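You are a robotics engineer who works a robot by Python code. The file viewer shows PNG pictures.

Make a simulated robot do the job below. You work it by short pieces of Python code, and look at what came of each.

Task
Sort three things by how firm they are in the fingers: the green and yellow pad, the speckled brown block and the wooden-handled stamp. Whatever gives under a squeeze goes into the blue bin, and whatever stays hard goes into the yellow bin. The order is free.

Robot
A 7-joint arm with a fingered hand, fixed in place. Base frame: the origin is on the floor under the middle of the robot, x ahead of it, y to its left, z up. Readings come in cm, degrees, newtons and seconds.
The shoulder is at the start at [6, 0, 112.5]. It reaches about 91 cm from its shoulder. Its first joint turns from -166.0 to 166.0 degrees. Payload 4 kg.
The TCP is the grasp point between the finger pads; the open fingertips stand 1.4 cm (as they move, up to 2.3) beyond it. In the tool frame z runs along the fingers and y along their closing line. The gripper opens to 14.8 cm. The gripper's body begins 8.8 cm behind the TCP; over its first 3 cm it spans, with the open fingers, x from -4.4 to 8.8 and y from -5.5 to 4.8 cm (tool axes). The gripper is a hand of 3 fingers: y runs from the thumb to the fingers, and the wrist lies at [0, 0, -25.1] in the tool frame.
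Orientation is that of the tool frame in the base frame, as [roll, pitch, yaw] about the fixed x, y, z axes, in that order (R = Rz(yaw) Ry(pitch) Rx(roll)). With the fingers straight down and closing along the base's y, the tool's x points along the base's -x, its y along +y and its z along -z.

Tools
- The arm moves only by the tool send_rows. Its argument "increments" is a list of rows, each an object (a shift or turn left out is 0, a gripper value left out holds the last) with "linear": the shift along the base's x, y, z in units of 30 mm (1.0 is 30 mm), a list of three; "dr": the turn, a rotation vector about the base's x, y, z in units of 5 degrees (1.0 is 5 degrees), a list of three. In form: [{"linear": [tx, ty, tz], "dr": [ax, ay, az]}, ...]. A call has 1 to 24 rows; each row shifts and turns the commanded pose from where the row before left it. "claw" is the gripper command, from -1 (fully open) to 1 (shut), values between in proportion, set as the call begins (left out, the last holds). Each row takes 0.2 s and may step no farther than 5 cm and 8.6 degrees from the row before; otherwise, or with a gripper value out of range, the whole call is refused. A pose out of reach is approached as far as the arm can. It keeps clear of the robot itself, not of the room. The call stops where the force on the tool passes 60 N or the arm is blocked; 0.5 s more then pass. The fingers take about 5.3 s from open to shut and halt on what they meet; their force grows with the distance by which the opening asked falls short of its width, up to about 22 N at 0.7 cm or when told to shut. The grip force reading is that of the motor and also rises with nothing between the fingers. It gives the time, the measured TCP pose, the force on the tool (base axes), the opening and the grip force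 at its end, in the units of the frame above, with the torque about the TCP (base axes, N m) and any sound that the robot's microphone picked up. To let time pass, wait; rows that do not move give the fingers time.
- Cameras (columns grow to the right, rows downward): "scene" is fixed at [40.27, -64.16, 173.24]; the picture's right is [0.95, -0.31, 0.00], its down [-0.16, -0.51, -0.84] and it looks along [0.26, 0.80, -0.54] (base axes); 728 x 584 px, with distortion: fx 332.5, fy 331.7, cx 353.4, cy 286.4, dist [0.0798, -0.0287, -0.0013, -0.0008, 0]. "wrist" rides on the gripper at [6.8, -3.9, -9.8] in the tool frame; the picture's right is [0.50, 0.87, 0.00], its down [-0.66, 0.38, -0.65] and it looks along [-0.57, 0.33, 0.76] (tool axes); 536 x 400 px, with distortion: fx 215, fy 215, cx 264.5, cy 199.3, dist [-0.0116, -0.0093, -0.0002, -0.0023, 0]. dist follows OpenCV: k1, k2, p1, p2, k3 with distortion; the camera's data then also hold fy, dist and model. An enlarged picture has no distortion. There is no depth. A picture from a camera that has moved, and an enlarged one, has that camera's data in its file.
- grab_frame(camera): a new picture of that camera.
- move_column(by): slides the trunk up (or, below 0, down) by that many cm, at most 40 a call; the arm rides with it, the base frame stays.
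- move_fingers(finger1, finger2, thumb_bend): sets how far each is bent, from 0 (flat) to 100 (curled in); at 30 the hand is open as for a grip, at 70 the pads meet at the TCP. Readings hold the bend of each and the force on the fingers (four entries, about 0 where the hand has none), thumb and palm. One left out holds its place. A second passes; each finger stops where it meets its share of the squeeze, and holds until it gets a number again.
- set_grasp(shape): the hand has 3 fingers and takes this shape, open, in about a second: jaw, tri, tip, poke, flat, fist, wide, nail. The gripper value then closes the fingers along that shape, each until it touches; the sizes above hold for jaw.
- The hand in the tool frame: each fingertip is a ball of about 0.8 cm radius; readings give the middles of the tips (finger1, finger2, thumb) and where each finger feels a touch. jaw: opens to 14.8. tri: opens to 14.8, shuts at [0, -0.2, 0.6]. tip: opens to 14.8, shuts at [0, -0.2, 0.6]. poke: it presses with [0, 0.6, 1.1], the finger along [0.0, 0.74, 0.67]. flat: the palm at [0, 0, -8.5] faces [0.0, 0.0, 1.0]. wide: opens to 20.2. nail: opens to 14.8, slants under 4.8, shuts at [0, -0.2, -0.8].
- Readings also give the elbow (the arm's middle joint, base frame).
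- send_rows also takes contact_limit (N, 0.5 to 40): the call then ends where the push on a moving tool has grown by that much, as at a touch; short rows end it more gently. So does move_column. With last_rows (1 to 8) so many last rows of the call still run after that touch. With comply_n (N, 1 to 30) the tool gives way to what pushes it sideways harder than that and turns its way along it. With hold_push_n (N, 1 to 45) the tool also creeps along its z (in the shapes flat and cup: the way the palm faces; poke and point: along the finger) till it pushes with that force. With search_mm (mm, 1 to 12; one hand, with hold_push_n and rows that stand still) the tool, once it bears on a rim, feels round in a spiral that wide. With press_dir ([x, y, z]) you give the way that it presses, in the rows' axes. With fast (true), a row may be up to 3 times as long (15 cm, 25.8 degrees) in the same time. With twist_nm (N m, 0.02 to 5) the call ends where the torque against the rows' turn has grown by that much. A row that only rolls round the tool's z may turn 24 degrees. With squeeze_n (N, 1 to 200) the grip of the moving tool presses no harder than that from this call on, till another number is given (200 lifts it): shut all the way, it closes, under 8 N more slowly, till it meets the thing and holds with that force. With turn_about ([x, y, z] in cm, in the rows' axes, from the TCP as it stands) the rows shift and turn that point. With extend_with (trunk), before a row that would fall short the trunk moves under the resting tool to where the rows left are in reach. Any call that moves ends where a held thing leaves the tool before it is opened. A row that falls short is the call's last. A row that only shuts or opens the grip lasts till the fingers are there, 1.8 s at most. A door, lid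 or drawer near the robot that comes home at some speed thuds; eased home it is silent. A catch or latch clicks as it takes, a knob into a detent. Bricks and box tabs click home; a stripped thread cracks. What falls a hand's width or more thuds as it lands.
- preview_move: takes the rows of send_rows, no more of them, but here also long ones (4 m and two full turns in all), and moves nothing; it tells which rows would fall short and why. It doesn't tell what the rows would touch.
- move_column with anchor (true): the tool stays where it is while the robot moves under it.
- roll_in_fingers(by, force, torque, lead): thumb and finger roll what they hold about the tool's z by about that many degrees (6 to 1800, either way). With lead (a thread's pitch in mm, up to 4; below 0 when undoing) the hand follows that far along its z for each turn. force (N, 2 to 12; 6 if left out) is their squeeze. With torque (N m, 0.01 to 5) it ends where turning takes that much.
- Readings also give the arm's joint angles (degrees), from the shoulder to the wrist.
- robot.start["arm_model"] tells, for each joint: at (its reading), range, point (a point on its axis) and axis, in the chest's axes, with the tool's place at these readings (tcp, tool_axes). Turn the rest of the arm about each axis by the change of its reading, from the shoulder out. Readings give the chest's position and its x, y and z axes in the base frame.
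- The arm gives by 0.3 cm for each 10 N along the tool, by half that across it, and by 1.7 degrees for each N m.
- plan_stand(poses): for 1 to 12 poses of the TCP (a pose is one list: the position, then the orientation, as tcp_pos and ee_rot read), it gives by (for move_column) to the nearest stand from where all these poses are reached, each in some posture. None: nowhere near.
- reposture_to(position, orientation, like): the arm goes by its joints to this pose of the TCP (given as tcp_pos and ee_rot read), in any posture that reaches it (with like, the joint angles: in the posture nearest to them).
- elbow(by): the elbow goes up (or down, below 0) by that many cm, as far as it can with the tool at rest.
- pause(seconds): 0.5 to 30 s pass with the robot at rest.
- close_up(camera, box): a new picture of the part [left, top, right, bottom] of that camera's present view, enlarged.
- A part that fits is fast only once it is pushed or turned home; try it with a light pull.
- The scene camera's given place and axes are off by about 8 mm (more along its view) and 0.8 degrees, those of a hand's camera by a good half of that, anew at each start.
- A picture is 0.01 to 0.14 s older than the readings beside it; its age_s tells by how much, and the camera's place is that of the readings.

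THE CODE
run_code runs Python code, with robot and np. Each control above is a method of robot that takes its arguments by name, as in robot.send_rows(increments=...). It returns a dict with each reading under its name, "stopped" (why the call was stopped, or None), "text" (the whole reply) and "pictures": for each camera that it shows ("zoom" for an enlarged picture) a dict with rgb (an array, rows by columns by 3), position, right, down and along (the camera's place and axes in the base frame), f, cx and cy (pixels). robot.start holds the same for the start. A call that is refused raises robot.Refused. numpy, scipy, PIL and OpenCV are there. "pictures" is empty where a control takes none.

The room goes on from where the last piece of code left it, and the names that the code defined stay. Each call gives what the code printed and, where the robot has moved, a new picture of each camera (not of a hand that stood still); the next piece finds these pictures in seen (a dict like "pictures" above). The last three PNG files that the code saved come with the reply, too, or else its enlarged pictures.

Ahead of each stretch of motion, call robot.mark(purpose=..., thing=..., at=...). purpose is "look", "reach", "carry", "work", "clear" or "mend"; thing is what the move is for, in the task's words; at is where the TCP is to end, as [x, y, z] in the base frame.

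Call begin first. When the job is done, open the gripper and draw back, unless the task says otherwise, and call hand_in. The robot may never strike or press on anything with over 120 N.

Request:
begin()

```text
The code runs in /workdir/runs/start0.
t: 0.0
tcp_pos: [21.11, 32.22, 136.14]
ee_rot: [179.9, -0.1, 180.0]
force: [0.2, 1.0, -0.6]
moment: [0.0, -0.05, -0.02]
opening: 14.8
gripper_force: 0.2
shape: jaw
bend: [30.0, 30.0, 30.0]
finger forces: [0.1, 0.0, 0.0, 0.0, 0.0, 0.0]
fingertips: [[7.14, 4.08, 0.6], [-7.12, 4.06, 0.57], [0.02, -8.22, 0.65]]
joint angles: [-38.7, 6.5, 31.0, 62.0, -3.5, 112.4, -21.7]
elbow: [10.34, 5.64, 145.56]
trunk travel left (down, up): [-56.0, 3.0]
chest position: [0.01, -0.03, 112.57]
chest axes: [[1.0, 0.0, 0.0], [0.0, 1.0, -0.0001], [0.0, 0.0001, 1.0]]
at 0 s; pictures: scene, wrist
```

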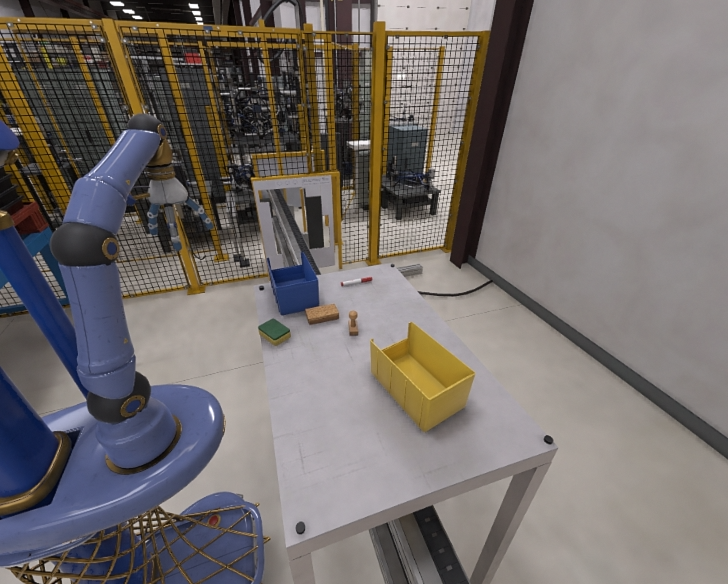

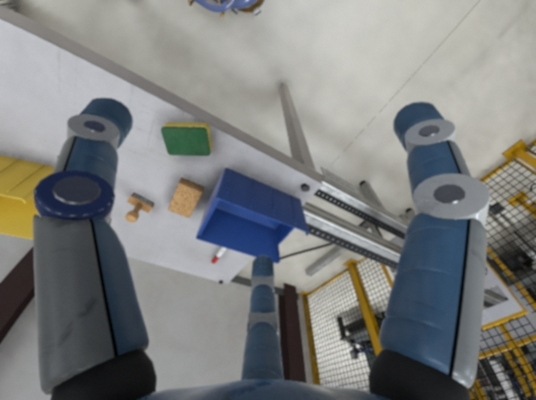

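```python
from PIL import Image
s=robot.start
print({k:v for k,v in s.items() if k not in('pictures','text')})
for c,p in s['pictures'].items(): print(c,{k:v for k,v in p.items() if k!='rgb'})
z1=robot.close_up(camera='scene',box=[250,250,390,362])['pictures']['zoom']
z2=robot.close_up(camera='wrist',box=[110,100,320,280])['pictures']['zoom']
z3=robot.close_up(camera='scene',box=[350,310,500,440])['pictures']['zoom']
for z in (z1,z2,z3): print({k:v for k,v in z.items() if k!='rgb'},z['rgb'].shape)
```

```text
{'stopped': None, 't': 0.0, 'tcp_pos': [21.11, 32.22, 136.14], 'ee_rot': [179.9, -0.1, 180.0], 'force': [0.2, 1.0, -0.6], 'moment': [0.0, -0.05, -0.02], 'opening': 14.8, 'gripper_force': 0.2, 'shape': 'jaw', 'bend': [30.0, 30.0, 30.0], 'finger forces': [0.1, 0.0, 0.0, 0.0, 0.0, 0.0], 'fingertips': [[7.14, 4.08, 0.6], [-7.12, 4.06, 0.57], [0.02, -8.22, 0.65]], 'joint angles': [-38.7, 6.5, 31.0, 62.0, -3.5, 112.4, -21.7], 'elbow': [10.34, 5.64, 145.56], 'trunk travel left (down, up)': [-56.0, 3.0], 'chest position': [0.01, -0.03, 112.57], 'chest axes': [[1.0, 0.0, 0.0], [0.0, 1.0, -0.0001], [0.0, 0.0001, 1.0]], 'arm_model': {'at': [-38.75, 6.51, 31.0, 61.96, -3.54, 112.38, -21.72], 'range': [[-164.0, 164.0], [-84.0, 118.0], [-147.0, 147.0], [2.0, 147.0], [-164.0, 164.0], [-115.0, 115.0], [-172.0, 172.0]], 'point': [[6.0, -0.01, -16.17], [6.0, -0.02, 0.02], [6.89, 0.7, 10.05], [10.22, 5.78, 33.11], [13.48, 13.29, 40.42], [21.03, 32.16, 48.81], [21.02, 32.17, 41.81]], 'axis': [[0.0, 0.0001, -1.0], [-0.6259, 0.7799, 0.0001], [0.0884, 0.0708, 0.9936], [-0.9356, 0.3482, 0.0584], [0.3433, 0.8583, 0.3814], [-0.9287, 0.3709, 0.0013], [-0.001, 0.0011, -1.0]], 'slides': [False, False, False, False, False, False, False], 'tcp': [21.0, 32.19, 23.74], 'tool_axes': [[-1.0, 0.0008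, 0.001], [0.0008, 1.0, 0.0011], [-0.001, 0.0011, -1.0]]}}
scene {'position': array([ 40.27, -64.16, 173.24]), 'right': array([ 0.9516, -0.3074,  0.    ]), 'down': array([-0.1649, -0.5104, -0.844 ]), 'along': array([ 0.2594,  0.8031, -0.5363]), 'f': 332.5, 'cx': 353.4, 'cy': 286.4, 'fy': 331.7, 'dist': array([ 0.0798, -0.0287, -0.0013, -0.0008,  0.    ]), 'model': 'radial', 'age_s': 0.111}
wrist {'position': array([ 14.14,  28.29, 145.94]), 'right': array([-0.5  ,  0.866,  0.001]), 'down': array([0.6552, 0.3774, 0.6544]), 'along': array([ 0.5664,  0.3279, -0.7562]), 'f': 215.0, 'cx': 264.5, 'cy': 199.3, 'fy': 215.0, 'dist': array([-0.0116, -0.0093, -0.0002, -0.0023,  0.    ]), 'model': 'radial', 'age_s': 0.048}
{'position': array([ 40.27, -64.16, 173.24]), 'right': array([ 0.9516, -0.3074,  0.    ]), 'down': array([-0.1649, -0.5104, -0.844 ]), 'along': array([ 0.2594,  0.8031, -0.5363]), 'f': 1726.5, 'cx': 535.3, 'cy': 188.9, 'age_s': 0.111} (581, 728, 3)
{'position': array([ 14.14,  28.29, 145.94]), 'right': array([-0.5  ,  0.866,  0.001]), 'down': array([0.6552, 0.3774, 0.6544]), 'along': array([ 0.5664,  0.3279, -0.7562]), 'f': 468.0, 'cx': 376.5, 'cy': 218.3, 'age_s': 0.048} (396, 536, 3)
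{'position': array([ 40.27, -64.16, 173.24]), 'right': array([ 0.9516, -0.3074,  0.    ]), 'down': array([-0.1649, -0.5104, -0.844 ]), 'along': array([ 0.2594,  0.8031, -0.5363]), 'f': 1504.2, 'cx': 44.4, 'cy': -106.1, 'age_s': 0.111} (581, 728, 3)
at 0 s; pictures: 002_zoom.png, 003_zoom.png, 004_zoom.png
```

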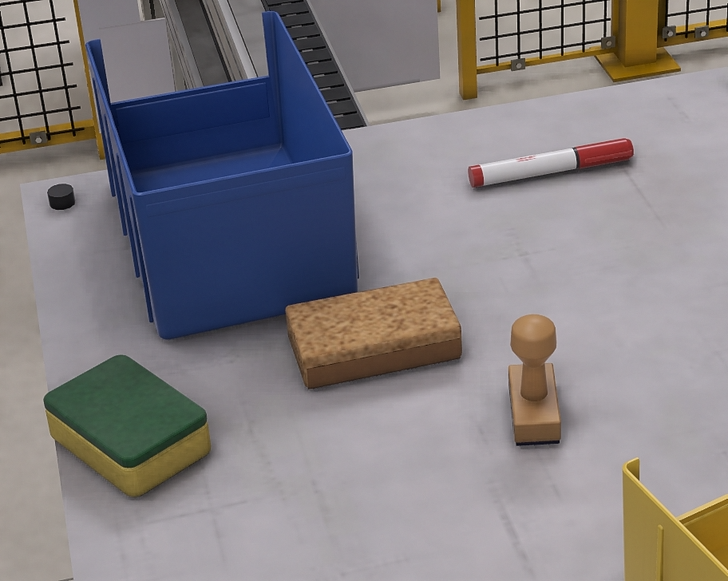

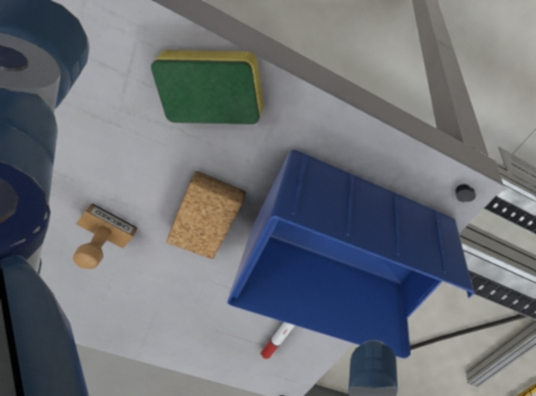

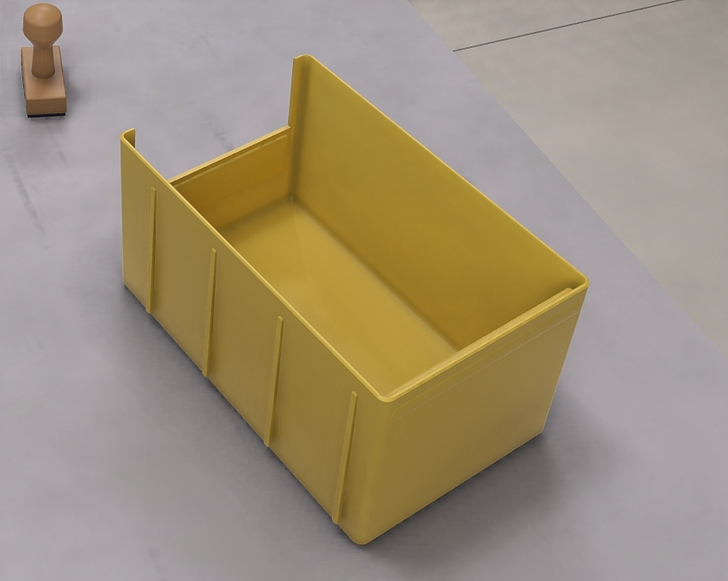

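```python
import cv2
def ray(p,u,v):
    if 'dist' in p and p.get('dist') is not None:
        K=np.array([[p['f'],0,p['cx']],[0,p.get('fy',p['f']),p['cy']],[0,0,1.]])
        x,y=cv2.undistortPoints(np.array([[[u,v]]],float),K,np.array(p['dist'],float))[0,0]
    else:
        x,y=(u-p['cx'])/p['f'],(v-p['cy'])/p['f']
    d=np.array(p['along'])+x*np.array(p['right'])+y*np.array(p['down'])
    return np.array(p['position'],float),d/np.linalg.norm(d)
def tri(*obs):
    A=np.zeros((3,3));b=np.zeros(3);rs=[ray(*o) for o in obs]
    for o,d in rs:
        M=np.eye(3)-np.outer(d,d);A+=M;b+=M@o
    X=np.linalg.solve(A,b)
    return X.round(2),[round(float(np.linalg.norm(np.cross(X-o,d))),2) for o,d in rs]
def onz(p,u,v,z):
    o,d=ray(p,u,v);return (o+d*(z-o[2])/d[2]).round(2)
def proj(p,X):
    X=np.array(X,float)-p['position'];c=np.array([X@p['right'],X@p['down'],X@p['along']])
    if 'dist' in p:
        K=np.array([[p['f'],0,p['cx']],[0,p.get('fy',p['f']),p['cy']],[0,0,1.]])
        return cv2.projectPoints(c[None],np.zeros(3),np.zeros(3),K,np.array(p['dist'],float))[0][0,0]
    return np.array([p['cx']+p['f']*c[0]/c[2],p['cy']+p['f']*c[1]/c[2]])
pairs={'bolt':((61,191),(465,193)),'knob':((533,337),(88,256)),'marker red end':((632,149),(266,355)),
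'blk top near-left(-x,-y)':((303,366),(196,178)),'blk top far-left':((286,307),(244,198)),'blk top far-right':((438,278),(213,258)),'blk top near right':((461,329),(167,242)),
'bin rim -x-y':((135,195),(274,216)),'bin rim +x-y':((351,152),(229,302)),'bin rim +x+y':((272,13),(407,356)),'bin rim -x+y':((91,42),(472,293)),'bin bot -x-y':((163,337),(293,151)),
'pad A':((122,354),(259,123)),'pad B':((209,414),(168,121)),'pad C':((128,466),(151,61)),'pad D':((43,400),(251,62))}
for k,(a,b) in pairs.items(): print(k,tri((z1,*a),(z2,*b)))
za=robot.close_up(camera='scene',box=[250,305,300,355])['pictures']['zoom']
zb=robot.close_up(camera='scene',box=[295,290,370,345])['pictures']['zoom']
zc=robot.close_up(camera='wrist',box=[115,115,235,230])['pictures']['zoom']
```

```text
bolt (array([ 39.71,  55.75, 100.28]), [0.37, 0.37])
knob (array([ 66.63,  18.55, 106.56]), [0.41, 0.41])
marker red end (array([ 84.34,  47.08, 100.91]), [0.25, 0.25])
blk top near-left(-x,-y) (array([ 53.03,  26.35, 101.64]), [0.48, 0.48])
blk top far-left (array([ 52.96,  32.29, 102.1 ]), [0.7, 0.7])
blk top far-right (array([ 63.95,  32.01, 102.61]), [0.41, 0.41])
blk top near right (array([ 63.95,  25.96, 102.58]), [0.33, 0.33])
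bin rim -x-y (array([ 44.43,  34.49, 112.06]), [0.24, 0.24])
bin rim +x-y (array([ 58.99,  34.92, 112.25]), [0.35, 0.35])
bin rim +x+y (array([ 58.01,  58.21, 112.03]), [0.11, 0.11])
bin rim -x+y (array([ 43.99,  57.91, 111.89]), [0.1, 0.1])
bin bot -x-y (array([44.84, 34.87, 99.97]), [0.32, 0.32])
pad A (array([ 41.75,  30.08, 102.68]), [0.41, 0.41])
pad B (array([ 46.19,  21.85, 102.89]), [0.49, 0.49])
pad C (array([ 40.73,  18.83, 102.63]), [0.51, 0.51])
pad D (array([ 36.25,  27.12, 102.39]), [0.57, 0.57])
at 0 s; pictures: 005_zoom.png, 006_zoom.png, 007_zoom.png
```

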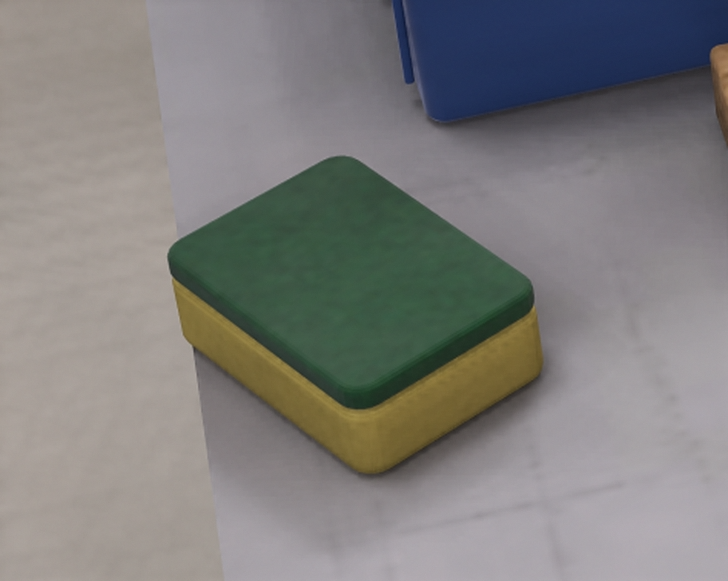

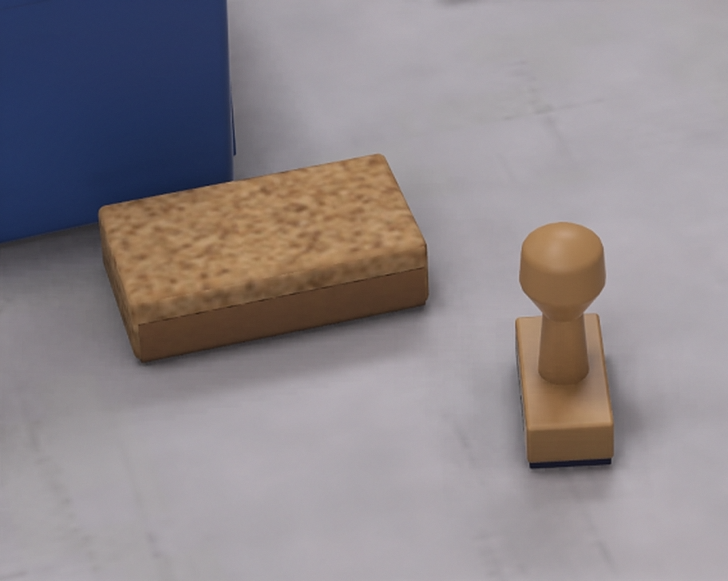

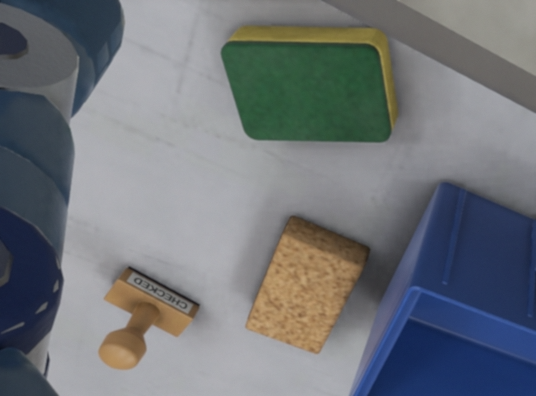

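```python
for k,a in {'y rim -x-y':(385,402),'y rim +x-y':(588,281),'y rim +x+y':(305,55),'y rim -x+y':(122,135)}.items(): print(k,onz(z3,*a,112),onz(z3,*a,112.5))
for k,a in {'y bot -x-y':(359,545),'y bot +x-y':(544,432),'y bot -x+y':(124,285)}.items(): print(k,onz(z3,*a,99.5),onz(z3,*a,100))
for k,(a,b) in {'st top -x-y':((526,432),(120,278)),'st top +x-y':((614,426),(104,299)),'st top +x+y':((599,314),(178,337)),'st top -x+y':((516,318),(193,318)),'st bot -x-y':((530,468),(130,267)),'knob':((563,258),(122,350)),
 'blk bot -x-y':((140,362),(293,215)),'blk top +x-y':((427,245),(246,327)),'blk top +x+y':((382,153),(319,353)),'blk top -x+y':((99,208),(361,268)),'blk top -x-y':((133,305),(284,235))}.items(): print(k,tri((zb,*a),(zc,*b)))
zh=robot.close_up(camera='scene',box=[120,140,240,260])['pictures']['zoom']
Image.fromarray(zh['rgb']).save('a.png')
Image.fromarray(s['pictures']['wrist']['rgb']).resize((1072,800),Image.LANCZOS).save('b.png')
print({k:v for k,v in zh.items() if k!='rgb'})
```

```text
y rim -x-y [ 71.52 -22.33 112.  ] [ 71.27 -22.67 112.5 ]
y rim +x-y [ 85.85 -18.59 112.  ] [ 85.48 -18.96 112.5 ]
y rim +x+y [ 80.     3.77 112.  ] [ 79.68   3.22 112.5 ]
y rim -x+y [ 65.99   0.17 112.  ] [ 65.78  -0.36 112.5 ]
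y bot -x-y [ 71.92 -21.81  99.5 ] [ 71.71 -22.09 100.  ]
y bot +x-y [ 85.7  -18.55  99.5 ] [ 85.4  -18.86 100.  ]
y bot -x+y [66.31 -0.34 99.5 ] [ 66.13  -0.77 100.  ]
st top -x-y (array([ 64.5 ,  16.02, 101.83]), [0.43, 0.43])
st top +x-y (array([ 67.38,  15.26, 101.94]), [0.44, 0.44])
st top +x+y (array([ 68.87,  21.24, 101.91]), [0.41, 0.41])
st top -x+y (array([ 65.98,  21.9 , 101.92]), [0.43, 0.43])
st bot -x-y (array([ 64.67,  16.08, 100.19]), [0.4, 0.4])
knob (array([ 66.65,  18.6 , 106.73]), [0.48, 0.48])
blk bot -x-y (array([ 53.2 ,  26.02, 100.01]), [0.4, 0.4])
blk top +x-y (array([ 63.91,  25.97, 102.72]), [0.41, 0.41])
blk top +x+y (array([ 63.9 ,  32.06, 102.69]), [0.38, 0.38])
blk top -x+y (array([ 53.16,  32.01, 102.67]), [0.33, 0.33])
blk top -x-y (array([ 53.16,  26.08, 102.55]), [0.38, 0.38])
{'position': array([ 40.27, -64.16, 173.24]), 'right': array([ 0.9516, -0.3074,  0.    ]), 'down': array([-0.1649, -0.5104, -0.844 ]), 'along': array([ 0.2594,  0.8031, -0.5363]), 'f': 1638.5, 'cx': 1193.7, 'cy': 706.2, 'age_s': 0.111}
at 0 s; pictures: a.png, b.png
```

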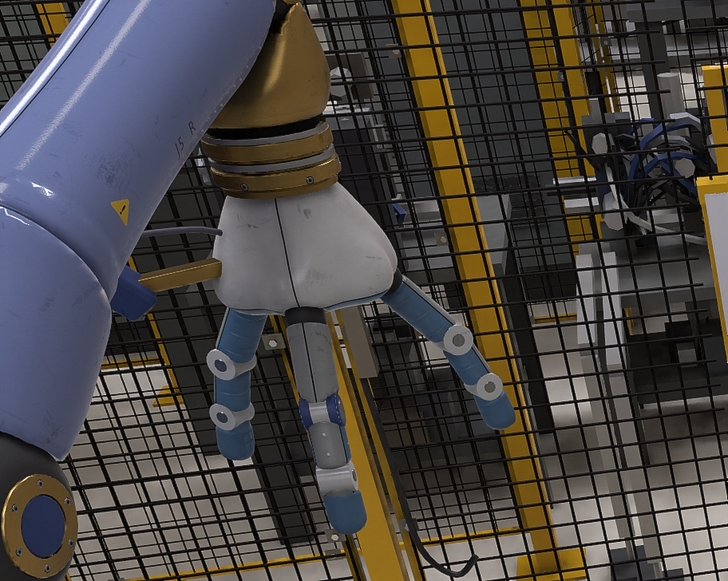

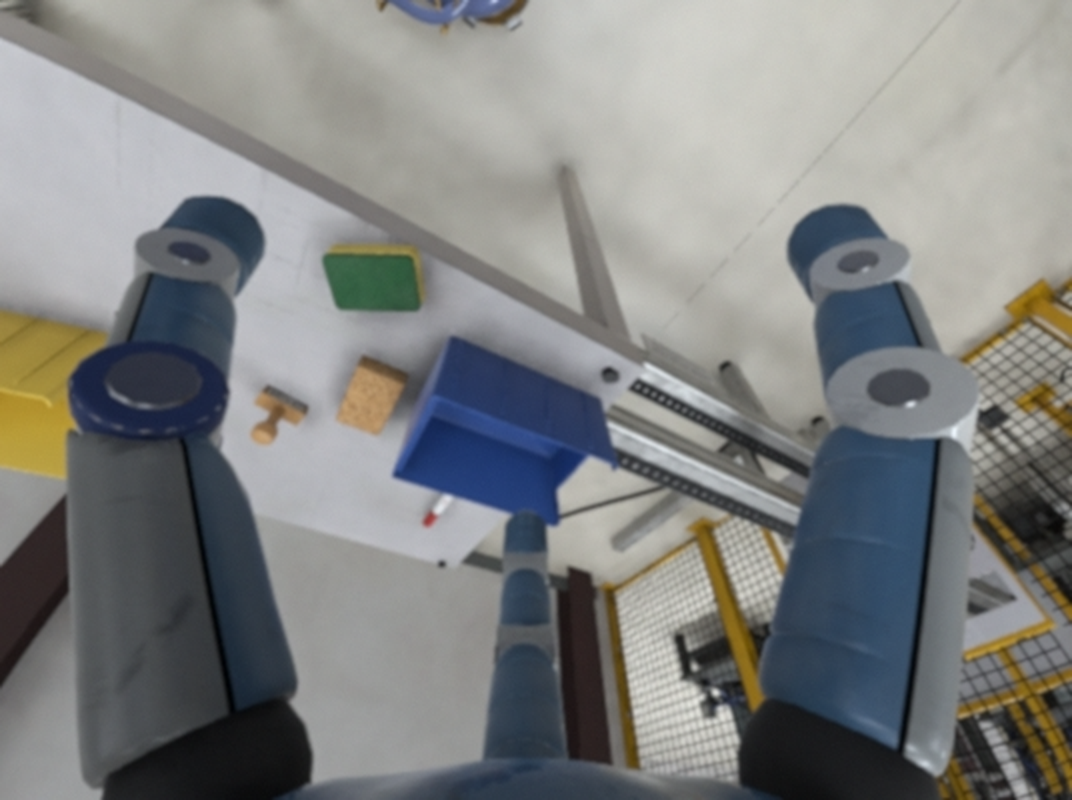

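```python
from scipy.spatial.transform import Rotation as Ro, Slerp
from scipy.interpolate import PchipInterpolator
def ori(theta,tilt=0,az=0):
    # thumb at azimuth theta; fingers lean outward towards azimuth az by tilt
    R=Ro.from_euler('z',theta+90,degrees=True)*Ro.from_euler('xyz',[180,0,180],degrees=True)
    a=np.radians(az)
    return Ro.from_rotvec(np.radians(tilt)*np.array([np.sin(a),-np.cos(a),0]))*R
def eul(R): return [float(x) for x in R.as_euler('xyz',degrees=True).round(1)]
cur=dict(s)
def pose(r=None):
    r=r or cur
    return np.array(r['tcp_pos'],float),Ro.from_euler('xyz',r['ee_rot'],degrees=True)
def path(pts,R1=None,step=3.6,rs=(0,1),frm=None,n=None,smooth=3):
    p0,R0=frm or pose()
    R1=R1 if R1 is not None else R0
    P=np.array([p0]+[np.array(p,float) for p in pts])
    for _ in range(smooth if len(P)>2 else 0):
        Q=[P[0]]
        for i in range(1,len(P)-1):
            a,b=P[i-1]-P[i],P[i+1]-P[i]
            Q+=[P[i]+a*min(.25,4/np.linalg.norm(a)),P[i]+b*min(.25,4/np.linalg.norm(b))]
        P=np.array(Q+[P[-1]])
    L=np.r_[0,np.cumsum(np.linalg.norm(np.diff(P,axis=0),axis=1))]
    rv=(R1*R0.inv()).as_rotvec(degrees=True)
    for N in ([n] if n else range(2,25)):
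        t=(np.arange(N)+.5)/N; v=np.minimum(1,np.minimum(t,1-t)/.22); u=np.r_[0,np.cumsum(v)]/v.sum()
        X=np.array([np.interp(u*L[-1],L,P[:,k]) for k in range(3)]).T
        w=np.clip((u-rs[0])/(rs[1]-rs[0]),0,1)
        d=np.diff(X,axis=0);dw=np.diff(w)
        if np.linalg.norm(d,axis=1).max()<=step and dw.max()*np.linalg.norm(rv)<=7.5: break
    return [{'linear':[float(x) for x in d[i]/3],'dr':[float(x) for x in rv*dw[i]/5]} for i in range(N)]
def claw(op): return float(np.clip(1-op/7.4,-1,1))
KEYS=['t','stopped','tcp_pos','ee_rot','force','opening','gripper_force','bend','finger forces','fingertips','joint angles','trunk travel left (down, up)']
def send(rows,**k):
    global cur
    cur=robot.send_rows(increments=rows,**k); print(cur['text']); return cur
print(ori(-61.7).as_matrix().round(2), ori(14,12,0).as_matrix().round(2))
tests={'pad':([41.7,23.6,102.7],ori(-61.7)),'blue far':([52,50.5,103],ori(-61.7)),'blue far hi':([52,50.5,117],ori(-61.7)),'blue mid':([52,46,103],ori(-61.7)),'blue mid hi':([52,46,117],ori(-61.7)),'blue near hi':([52,43,117],ori(-61.7)),
'blue far t10':([52,50.5,103],ori(-61.7,10,60)),'blue far hi t20':([52,50.5,117],ori(-61.7,20,60)),
'block':([58,29,102.7],ori(-60)),'block hi':([58,29,116],ori(-60)),'stamp':([66.7,18.6,107.5],ori(-60,20,17)),'y1':([74.5,-5,103],ori(14,12,0)),'y1 hi':([74.5,-5,117],ori(14,20,0)),'y2':([75.5,-15.5,108],ori(-60,20,-12)),'y2 hi':([75.5,-15.5,122],ori(-60,30,-12))}
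for k,(p,R) in tests.items():
    w=np.array(p)-25.1*R.as_matrix()[:,2]
    print(k,round(np.linalg.norm(w-[6,0,112.57]),1),round(np.linalg.norm(w-[6,0,115.5]),1),robot.plan_stand(poses=[list(p)+eul(R)])['text'])
print(robot.preview_move(increments=path([[41.2,23.6,112]],ori(-61.7)))['text'])
```

```text
[[-0.88 -0.47 -0.  ]
 [-0.47  0.88  0.  ]
 [ 0.    0.   -1.  ]] [[ 0.24 -0.95  0.21]
 [-0.97 -0.24 -0.  ]
 [ 0.05 -0.2  -0.98]]
pad 45.4 44.5 by: 0.0
blue far 70.1 69.5 by: None
blue far hi 74.4 73.3 by: None
blue mid 66.9 66.3 by: None
blue mid hi 71.4 70.3 by: None
blue near hi 69.5 68.4 by: None
blue far t10 65.8 65.2 by: None
blue far hi t20 66.2 65.0 by: None
block 61.5 60.8 by: 0.0
block hi 66.0 64.8 by: None
stamp 57.9 57.1 by: 0.0
y1 65.2 64.6 by: None
y1 hi 66.3 65.1 by: None
y2 65.4 64.7 by: None
y2 hi 66.4 65.1 by: None
every row is in reach
fingertips at the last pose, as now bent (base frame): [[32.9, 23.8, 111.5], [45.4, 30.5, 111.5], [45.0, 16.3, 111.5]]
at 0 s; pictures: scene, wrist
```

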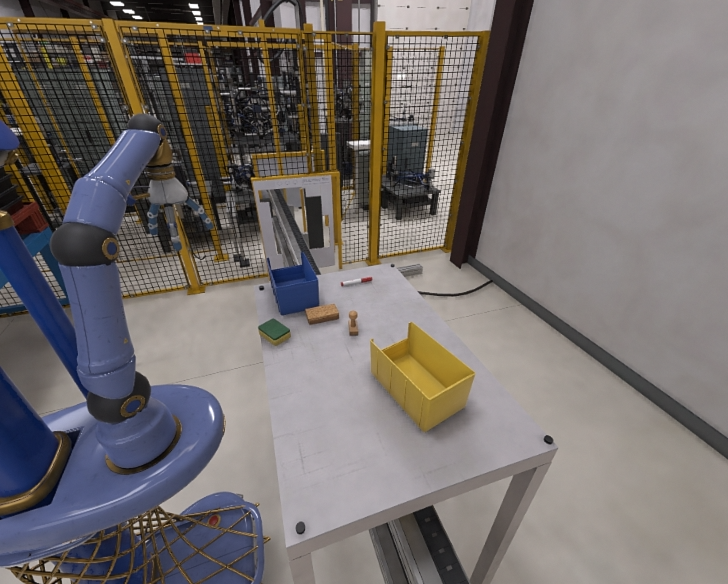

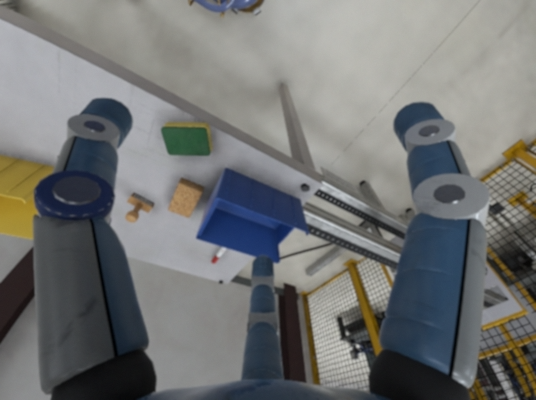

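```python
def wd(p,R,zs=112.57): return round(float(np.linalg.norm(np.array(p)-25.1*R.as_matrix()[:,2]-[6,0,zs])),1)
for name,p,th,az in [('blue near',[51,42.5,103.5],-61.7,55),('blue near hi',[51,42.5,116.5],-61.7,50),('blue far',[51.5,50.5,103.5],-61.7,65),('y1',[74.5,-5,103.5],14,0),('y1 hi',[74.5,-5,116.5],14,0)]:
    for t in range(0,40,3):
        R=ori(th,t,az)
        a=robot.plan_stand(poses=[list(p)+eul(R)])
        b=robot.preview_move(increments=path([p],R,step=4.5))['text'].split('\n')
        print(name,t,wd(p,R),wd(p,R,115.5),a['text'],'|',' '.join(x for x in b if not x.startswith('fingertips'))[:250])
        if a.get('by')==0: break
```

```text
blue near 0 63.9 63.3 by: None | every row is in reach
blue near 3 62.7 62.0 by: 0.0 | every row is in reach
blue near hi 0 68.4 67.2 by: None | would fall short: row 9, 10, 11 (row 9: joint 6 at its end (1 is at the shoulder); short by 0.6 cm and 0.0 degrees; no clear posture reaches the last pose from here; it does with the tool turned by [29.0, -9.0, 0.0] degrees about the base axes; with 
blue near hi 3 67.2 66.0 by: None | would fall short: row 10, 11 (row 10: the arm is stretched; short by 0.6 cm and 0.0 degrees; no clear posture reaches the last pose from here; it does with the tool turned by [14.0, -4.0, 0.0] degrees about the base axes; with extend_with the robot l
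blue near hi 6 66.0 64.7 by: None | every row is in reach
blue near hi 9 64.7 63.5 by: None | every row is in reach
blue near hi 12 63.5 62.2 by: None | every row is in reach
blue near hi 15 62.2 60.9 by: 0.0 | every row is in reach
blue far 0 69.8 69.2 by: None | would fall short: row 12, 13, 14 (row 12: the arm is stretched; short by 3.5 cm and 2.0 degrees; no clear posture reaches the last pose from here; it does with the tool turned by [29.0, -9.0, 0.0] degrees about the base axes; with extend_with the rob
blue far 3 68.6 68.0 by: None | would fall short: row 12, 13, 14 (row 12: the arm is stretched; short by 1.3 cm and 1.0 degrees; no clear posture reaches the last pose from here; it does with the tool turned by [29.0, -9.0, 0.0] degrees about the base axes; with extend_with the rob
blue far 6 67.4 66.7 by: None | would fall short: row 13, 14 (row 13: the arm is stretched; short by 1.0 cm and 1.0 degrees; no clear posture reaches the last pose from here; it does with the tool turned by [14.0, -4.0, 0.0] degrees about the base axes; with extend_with the robot l
blue far 9 66.1 65.5 by: None | every row is in reach
blue far 12 64.9 64.2 by: None | every row is in reach
blue far 15 63.6 63.0 by: None | every row is in reach
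blue far 18 62.4 61.8 by: 0.0 | every row is in reach
y1 0 70.5 69.9 by: None | would fall short: row 18, 19, 20 (row 18: joint 7 at its end (1 is at the shoulder); short by 3.0 cm and 4.0 degrees; no clear posture reaches the last pose from here; it does with the tool turned by [7.0, -29.0, 0.0] degrees about the base axes; wit
y1 3 69.2 68.6 by: None | would fall short: row 18, 19, 20, 21 (row 18: joint 7 at its end (1 is at the shoulder); short by 1.8 cm and 3.0 degrees; no clear posture reaches the last pose from here; it does with the tool turned by [7.0, -29.0, 0.0] degrees about the base axes;
y1 6 68.0 67.3 by: None | would fall short: row 18, 19, 20, 21 (row 18: joint 7 at its end (1 is at the shoulder); short by 0.4 cm and 1.0 degrees; no clear posture reaches the last pose from here; it does with the tool turned by [4.0, -15.0, 0.0] degrees about the base axes;
y1 9 66.6 66.0 by: None | would fall short: row 19, 20, 21 (row 19: joint 7 at its end (1 is at the shoulder); short by 1.0 cm and 2.0 degrees; another posture of the arm reaches the last pose; with extend_with the robot looks for a place from which the rows are in reach)
y1 12 65.3 64.7 by: None | would fall short: row 20, 21 (row 20: joint 7 at its end (1 is at the shoulder); short by 1.6 cm and 2.0 degrees; another posture of the arm reaches the last pose; with extend_with the robot looks for a place from which the rows are in reach)
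y1 15 64.0 63.4 by: None | would fall short: row 20, 21 (row 20: joint 7 at its end (1 is at the shoulder); short by 0.5 cm and 1.0 degrees; another posture of the arm reaches the last pose; with extend_with the robot looks for a place from which the rows are in reach)
y1 18 62.7 62.1 by: 0.0 | every row is in reach
y1 hi 0 74.6 73.5 by: None | would fall short: row 15, 16, 17, 18, 19 (row 15: joint 6 at its end (1 is at the shoulder); short by 1.7 cm and 3.0 degrees; no clear posture reaches the last pose from here; with extend_with the robot looks for a place from which the rows are in re
y1 hi 3 73.3 72.2 by: None | would fall short: row 16, 17, 18, 19 (row 16: joint 7 at its end (1 is at the shoulder); short by 4.1 cm and 6.0 degrees; no clear posture reaches the last pose from here; it does with the tool turned by [7.0, -29.0, 0.0] degrees about the base axes;
y1 hi 6 72.1 71.0 by: None | would fall short: row 16, 17, 18, 19 (row 16: joint 7 at its end (1 is at the shoulder); short by 2.5 cm and 4.0 degrees; no clear posture reaches the last pose from here; it does with the tool turned by [7.0, -29.0, 1.0] degrees about the base axes;
y1 hi 9 70.8 69.7 by: None | would fall short: row 16, 17, 18, 19 (row 16: joint 7 at its end (1 is at the shoulder); short by 0.6 cm and 1.0 degrees; no clear posture reaches the last pose from here; it does with the tool turned by [7.0, -29.0, 1.0] degrees about the base axes;
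y1 hi 12 69.6 68.4 by: None | would fall short: row 17, 18, 19 (row 17: joint 7 at its end (1 is at the shoulder); short by 2.2 cm and 3.0 degrees; no clear posture reaches the last pose from here; it does with the tool turned by [7.0, -29.0, 1.0] degrees about the base axes; wit
y1 hi 15 68.3 67.1 by: None | would fall short: row 17, 18, 19, 20 (row 17: joint 7 at its end (1 is at the shoulder); short by 0.7 cm and 1.0 degrees; no clear posture reaches the last pose from here; it does with the tool turned by [7.0, -29.0, 2.0] degrees about the base axes;
y1 hi 18 67.0 65.8 by: None | would fall short: row 18, 19, 20 (row 18: joint 7 at its end (1 is at the shoulder); short by 1.9 cm and 3.0 degrees; no clear posture reaches the last pose from here; it does with the tool turned by [3.0, -15.0, 1.0] degrees about the base axes; wit
y1 hi 21 65.7 64.5 by: None | would fall short: row 18, 19, 20 (row 18: joint 7 at its end (1 is at the shoulder); short by 0.6 cm and 1.0 degrees; another posture of the arm reaches the last pose; with extend_with the robot looks for a place from which the rows are in reach)
y1 hi 24 64.4 63.2 by: None | would fall short: row 19, 20 (row 19: joint 7 at its end (1 is at the shoulder); short by 0.7 cm and 1.0 degrees; another posture of the arm reaches the last pose; with extend_with the robot looks for a place from which the rows are in reach)
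y1 hi 27 63.1 61.9 by: None | every row is in reach
y1 hi 30 61.8 60.6 by: 0.0 | every row is in reach
at 0 s; pictures: scene, wrist
```

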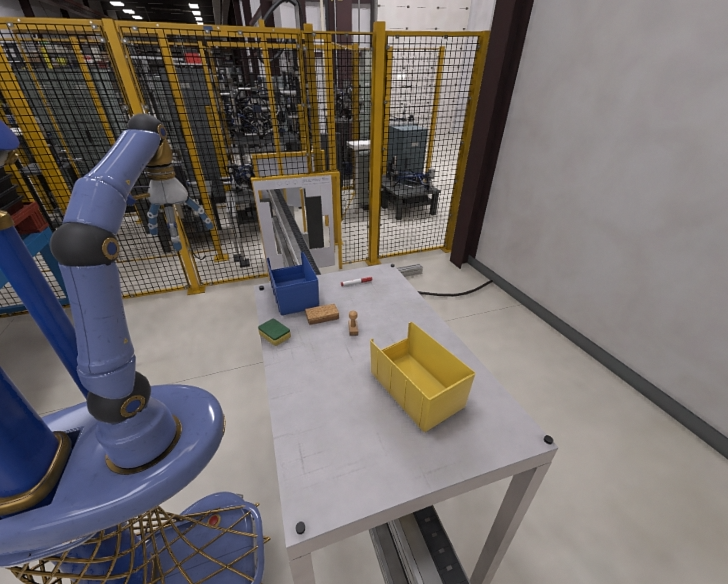

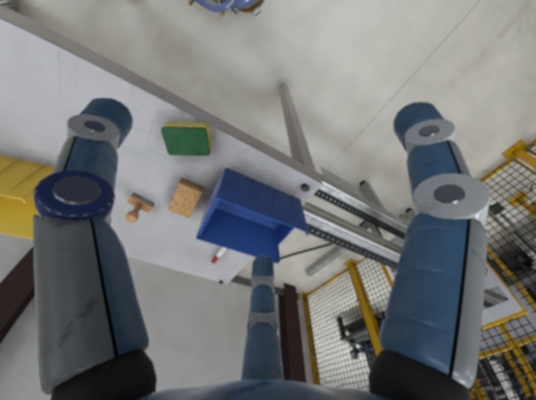

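```python
rows=path([[41.7,23.6,110]],ori(-181.7))
pv=robot.preview_move(increments=rows)['text'];print(len(rows),pv)
if pv.startswith('every'):
    robot.mark(purpose='reach',thing='green and yellow pad',at=[41.7,23.6,102.7])
    send(rows,claw=claw(10.6))
```

```text
16 every row is in reach
fingertips at the last pose, as now bent (base frame): [[45.9, 30.5, 109.5], [45.5, 16.3, 109.5], [33.4, 23.8, 109.5]]
t: 3.7
tcp_pos: [41.62, 23.56, 110.2]
ee_rot: [-180.0, -0.1, 88.4]
force: [-1.0, -0.3, 0.1]
moment: [-0.03, -0.02, -0.01]
opening: 10.53
gripper_force: 0.0
shape: jaw
bend: [42.0, 42.0, 42.0]
finger forces: [0.1, 0.0, 0.1, 0.0, 0.0, 0.0]
fingertips: [[5.16, 3.04, 0.55], [-5.23, 3.03, 0.6], [-0.04, -6.01, 0.59]]
joint angles: [-23.4, 13.8, 11.8, 99.4, -2.9, 67.1, 37.7]
elbow: [16.17, 5.25, 144.42]
joints allow a turn about the tool's z of: [140.0, -220.0]
trunk travel left (down, up): [-56.0, 3.0]
chest position: [0.01, -0.03, 112.57]
chest axes: [[1.0, 0.0, 0.0], [0.0, 1.0, -0.0001], [0.0, 0.0001, 1.0]]
at 4 s; pictures: scene, wrist
```

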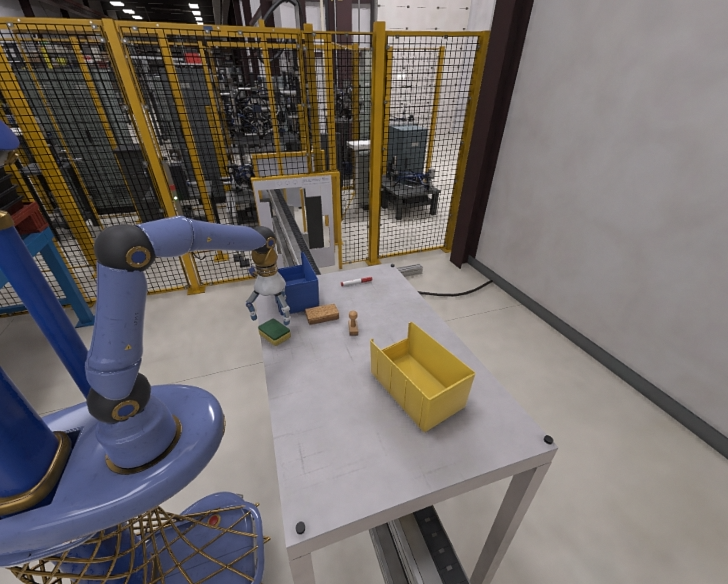

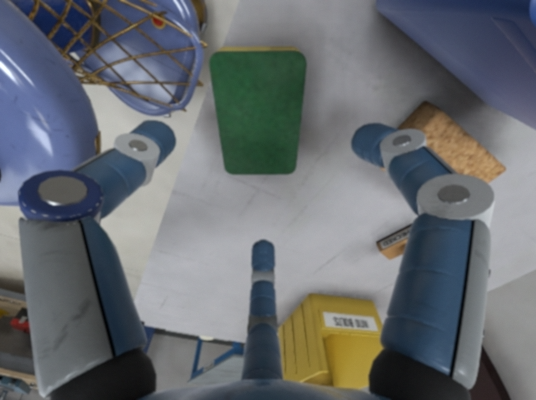

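```python
w1=seen['wrist']; c1=dict(cur)
zd=robot.close_up(camera='wrist',box=[160,30,360,190])['pictures']['zoom']
ze=robot.close_up(camera='scene',box=[225,250,335,350])['pictures']['zoom']
Image.fromarray(zd['rgb']).resize((zd['rgb'].shape[1]*2,zd['rgb'].shape[0]*2),Image.LANCZOS).save('a.png')
im=ze['rgb'].copy()
p,R=pose()
for t in cur['fingertips']+[[6.8,-3.9,-9.8]]:
    q=proj(ze,p+R.apply(t)); cv2.circle(im,tuple(int(round(x)) for x in q),3,(255,0,0),-1);print(q)
Image.fromarray(im).save('b.png')
im=cv2.resize(w1['rgb'],None,fx=2,fy=2,interpolation=cv2.INTER_CUBIC)
for t in cur['fingertips']:
    q=proj(w1,p+R.apply(t))*2+.5; cv2.circle(im,tuple(int(round(x)) for x in q),3,(255,0,0),-1);print(q)
Image.fromarray(im).save('c.png')
print(zd['rgb'].shape)
```

```text
[359.80730766 309.07700109]
[379.96865066 420.13836674]
[198.856693   391.23393481]
[203.43094668 156.10682132]
[735.73766728 291.57823198]
[530.91758762 501.78126202]
[326.40639173 288.92633475]
(396, 536, 3)
at 4 s; pictures: a.png, b.png, c.png
```

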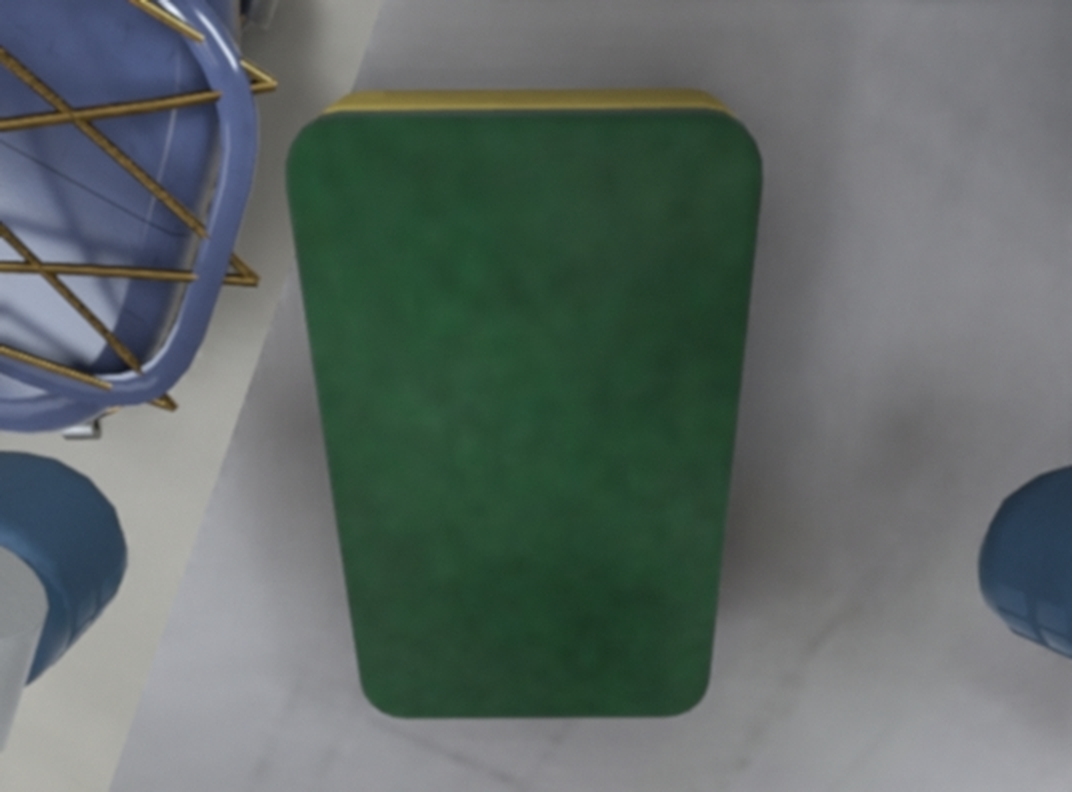

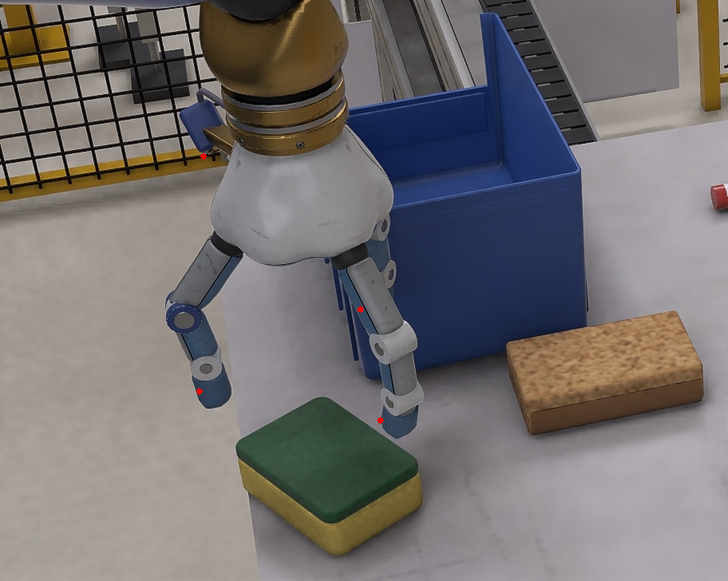

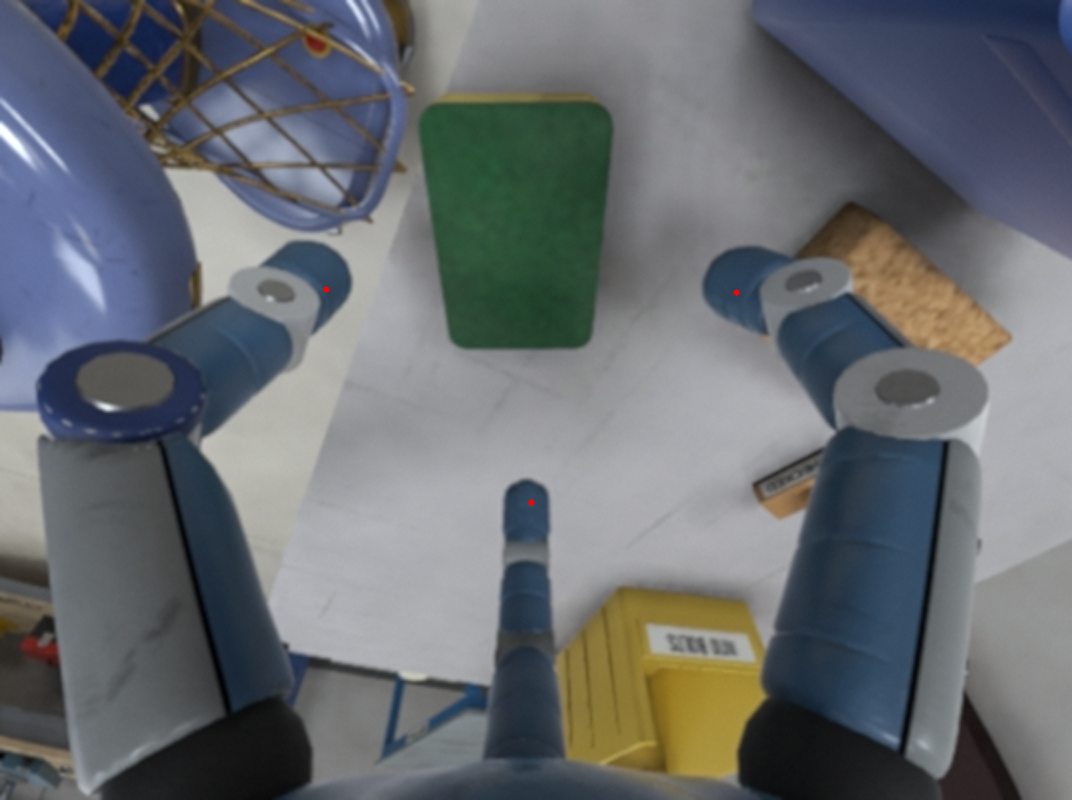

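```python
from scipy.optimize import least_squares
def corr(p,x):
    q=dict(p); sc=abs(p['position'][1]+64.16)<.01
    d=x[:6] if sc else x[6:12]
    B=np.array([p['right'],p['down'],p['along']]).T
    B2=B@Ro.from_rotvec(d[3:],degrees=True).as_matrix()
    q['position']=np.array(p['position'])+B@d[:3]; q['right'],q['down'],q['along']=B2.T
    return q
p0,R0=pose(s);p1,R1=pose(c1)
known=[(ze,p1+R1.apply(c1['fingertips'][1]),(399,420)),(ze,p1+R1.apply(c1['fingertips'][2]),(213,391)),
(w1,p1+R1.apply(c1['fingertips'][0]),(371.5,142.5)),(w1,p1+R1.apply(c1['fingertips'][1]),(263,249.5)),(w1,p1+R1.apply(c1['fingertips'][2]),(155.5,140)),
(zh,p0+R0.apply(s['fingertips'][0]),(237,445)),(zh,p0+R0.apply(s['fingertips'][1]),(499,414)),(zh,p0+R0.apply(s['fingertips'][2]),(348,517))]
for p,X,u in known: print(proj(p,X).round(1),u)
pts={k:[(z1,a),(z2,b)] for k,(a,b) in pairs.items() if k.startswith(('bolt','bin','marker'))}
pts.update({'st top -x-y':[(zb,(526,432)),(zc,(120,278)),(w1,(379.5,251))],'st top +x-y':[(zb,(614,426)),(zc,(104,299)),(w1,(389.5,259))],'st top +x+y':[(zb,(599,314)),(zc,(178,337))],'st top -x+y':[(zb,(516,318)),(zc,(193,318))],'st bot -x-y':[(zb,(530,468)),(zc,(130,267))],'knob':[(zb,(563,262)),(zc,(122,349))],
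 'blk bot -x-y':[(zb,(140,362)),(zc,(293,215))],'blk top +x-y':[(zb,(427,245)),(zc,(246,327))],'blk top +x+y':[(zb,(382,153)),(zc,(319,353)),(w1,(506,168))],'blk top -x+y':[(zb,(99,208)),(zc,(361,268))],'blk top -x-y':[(zb,(133,305)),(zc,(284,235))],
 'padA':[(za,(342,158)),(zc,(389,139)),(zd,(374,66))],'padB':[(za,(532,288)),(zc,(247,138)),(zd,(348,353))],'padC':[(za,(356,390)),(zc,(224,46)),(zd,(187,353))],'padD':[(za,(170,252)),(zc,(378,47)),(zd,(150,66))],
 'y bot -x+y':[(z3,(124,285)),(w1,(310.5,294))]})
names=list(pts)
X0=np.array([tri(*[(p,*u) for p,u in pts[k]])[0] for k in names])
def sig(p): return p['f']/332*.6 if abs(p['position'][1]+64.16)<.01 else p['f']/215*1.0
def res(x):
    r=list(x[:12]/np.array([.6,.6,1,.6,.6,.6,.3,.3,.4,.4,.4,.4]))
    for p,X,u in known: r+=list((proj(corr(p,x),X)-u)/sig(p)/(2.5 if p is w1 else 1))
    for k,X in zip(names,x[12:].reshape(-1,3)):
        for p,u in pts[k]: r+=list((proj(corr(p,x),X)-u)/sig(p))
    return np.array(r)
sol=least_squares(res,np.r_[np.zeros(12),X0.ravel()],loss='soft_l1');CX=sol.x[:12]
print(CX.round(2),np.sqrt(np.mean(sol.fun**2)))
for k,X in zip(names,sol.x[12:].reshape(-1,3)): print(k,X.round(2))
# knuckle radius
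o,d=ray(corr(w1,CX),61,191);o=R1.inv().apply(o-p1);d=R1.inv().apply(d);print('knuckle',o+d*(1.1-o[0])/d[0])
o,d=ray(corr(w1,CX),19,193);o=R1.inv().apply(o-p1);d=R1.inv().apply(d);print('knuckle out',o+d*(1.0-o[0])/d[0])
```

```text
[380.  420.1] (399, 420)
[198.9 391.2] (213, 391)
[367.6 145.5] (371.5, 142.5)
[265.2 250.6] (263, 249.5)
[163.  144.2] (155.5, 140)
[219.8 442.6] (237, 445)
[484.1 413.2] (499, 414)
[330.4 516.6] (348, 517)
[-0.29  0.18 -0.24 -0.01 -0.28  0.27  0.05  0.12  0.24  0.05  0.12 -0.17] 0.33455368762015186
bolt [ 38.94  55.21 101.03]
marker red end [ 83.43  47.12 101.06]
bin rim -x-y [ 43.74  34.49 112.42]
bin rim +x-y [ 58.24  35.02 112.48]
bin rim +x+y [ 57.09  57.83 112.44]
bin rim -x+y [ 43.13  57.28 112.52]
bin bot -x-y [ 44.15  34.85 100.38]
st top -x-y [ 63.87  16.32 101.85]
st top +x-y [ 66.77  15.62 101.86]
st top +x+y [ 68.2   21.51 102.01]
st top -x+y [ 65.32  22.15 102.05]
st bot -x-y [ 64.04  16.36 100.28]
knob [ 66.03  18.86 106.7 ]
blk bot -x-y [ 52.53  26.16 100.27]
blk top +x-y [ 63.22  26.18 102.89]
blk top +x+y [ 63.14  32.18 102.85]
blk top -x+y [ 52.44  32.08 102.98]
blk top -x-y [ 52.5   26.23 102.79]
padA [ 41.08  29.9  103.11]
padB [ 45.47  22.07 103.21]
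padC [ 40.17  19.22 103.23]
padD [ 35.87  27.04 102.99]
y bot -x+y [ 65.15  -1.03 100.25]
knuckle [ 1.1        -6.7059973  -5.11280829]
knuckle out [ 1.         -7.37862871 -5.50423724]
at 4 s; pictures: none, as the robot has not moved
```

```python
robot.mark(purpose='reach',thing='green and yellow pad',at=[41.1,23.8,102.2])
send(path([[41.1,23.8,102.2]],ori(-181),step=2.2))
STILL=lambda n:[{'linear':[0,0,0]} for _ in range(n)]
if cur['stopped'] is None and abs(cur['force'][2])<4:
    robot.mark(purpose='work',thing='green and yellow pad',at=[41.1,23.8,102.2])
    send(STILL(4),claw=1,squeeze_n=3)
```

```text
t: 5.1
tcp_pos: [41.07, 23.84, 102.01]
ee_rot: [-179.7, 0.1, 89.0]
force: [1.0, -0.6, -0.8]
moment: [0.0, 0.03, -0.02]
opening: 10.53
gripper_force: 0.0
shape: jaw
bend: [42.0, 42.0, 42.0]
finger forces: [0.0, 0.0, 0.1, 0.1, 0.1, 0.0]
fingertips: [[5.16, 3.04, 0.55], [-5.23, 3.03, 0.6], [-0.04, -6.01, 0.59]]
joint angles: [-24.5, 19.0, 11.6, 107.5, -4.5, 54.1, 39.2]
elbow: [19.03, 6.36, 143.05]
joints allow a turn about the tool's z of: [190.0, -260.0]
trunk travel left (down, up): [-56.0, 3.0]
chest position: [0.02, -0.03, 112.57]
chest axes: [[1.0, 0.0, -0.0001], [0.0, 1.0, -0.0001], [0.0001, 0.0001, 1.0]]
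t: 8.8
tcp_pos: [41.07, 23.85, 102.06]
ee_rot: [-179.8, 0.1, 89.0]
force: [0.0, -0.1, -0.2]
mean force: [-0.04, 0.08, 0.09]
moment: [0.01, -0.01, 0.02]
opening: 6.13
gripper_force: 2.9
shape: jaw
bend: [55.0, 55.0, 52.0]
finger forces: [0.1, 0.0, 0.0, 0.0, 0.1, 0.0]
fingertips: [[3.26, 1.81, 0.6], [-3.02, 1.84, 0.58], [-0.01, -4.23, 0.62]]
joint angles: [-24.4, 19.0, 11.6, 107.5, -4.5, 54.1, 39.2]
elbow: [18.48, 6.38, 142.84]
joints allow a turn about the tool's z of: [190.0, -260.0]
trunk travel left (down, up): [-56.0, 3.0]
chest position: [0.02, -0.04, 112.57]
chest axes: [[1.0, 0.0, -0.0001], [0.0, 1.0, -0.0001], [0.0001, 0.0001, 1.0]]
at 9 s; pictures: scene, wrist
```

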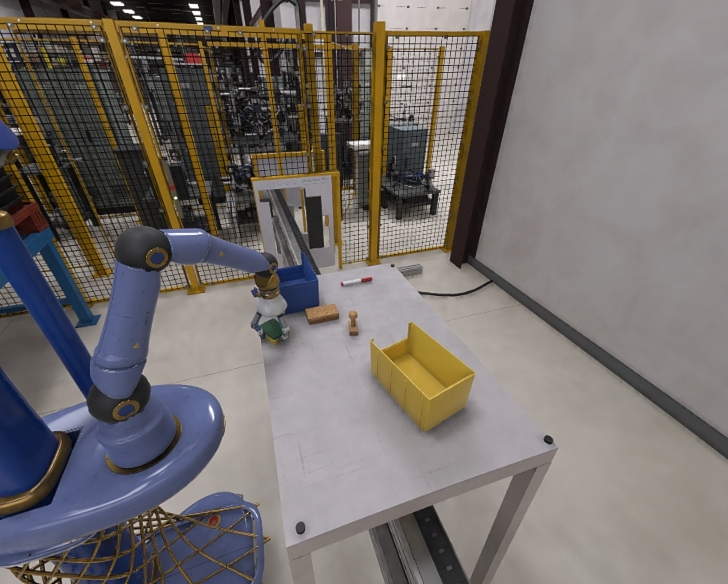

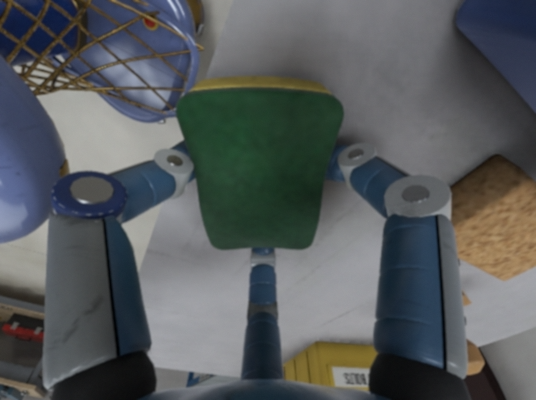

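```python
send(STILL(6),claw=1,squeeze_n=10)
robot.close_up(camera='scene',box=[235,280,315,355])
```

```text
t: 10.5
tcp_pos: [41.07, 23.84, 102.06]
ee_rot: [-179.8, 0.1, 89.0]
force: [0.2, -0.2, 0.7]
mean force: [-0.15, -0.02, 0.1]
moment: [-0.03, 0.01, 0.01]
opening: 4.39
gripper_force: 10.4
shape: jaw
bend: [61.0, 62.0, 57.0]
finger forces: [0.0, 0.0, 0.0, 0.0, 0.1, 0.1]
fingertips: [[2.28, 1.34, 0.49], [-2.02, 1.12, 0.32], [0.01, -2.99, 0.48]]
joint angles: [-24.4, 19.0, 11.6, 107.5, -4.5, 54.1, 39.2]
elbow: [18.48, 6.38, 142.84]
joints allow a turn about the tool's z of: [190.0, -260.0]
trunk travel left (down, up): [-56.0, 3.0]
chest position: [0.02, -0.04, 112.57]
chest axes: [[1.0, 0.0, -0.0001], [0.0, 1.0, -0.0001], [0.0001, 0.0001, 1.0]]
at 10 s; pictures: scene, wrist, 102_zoom.png
```

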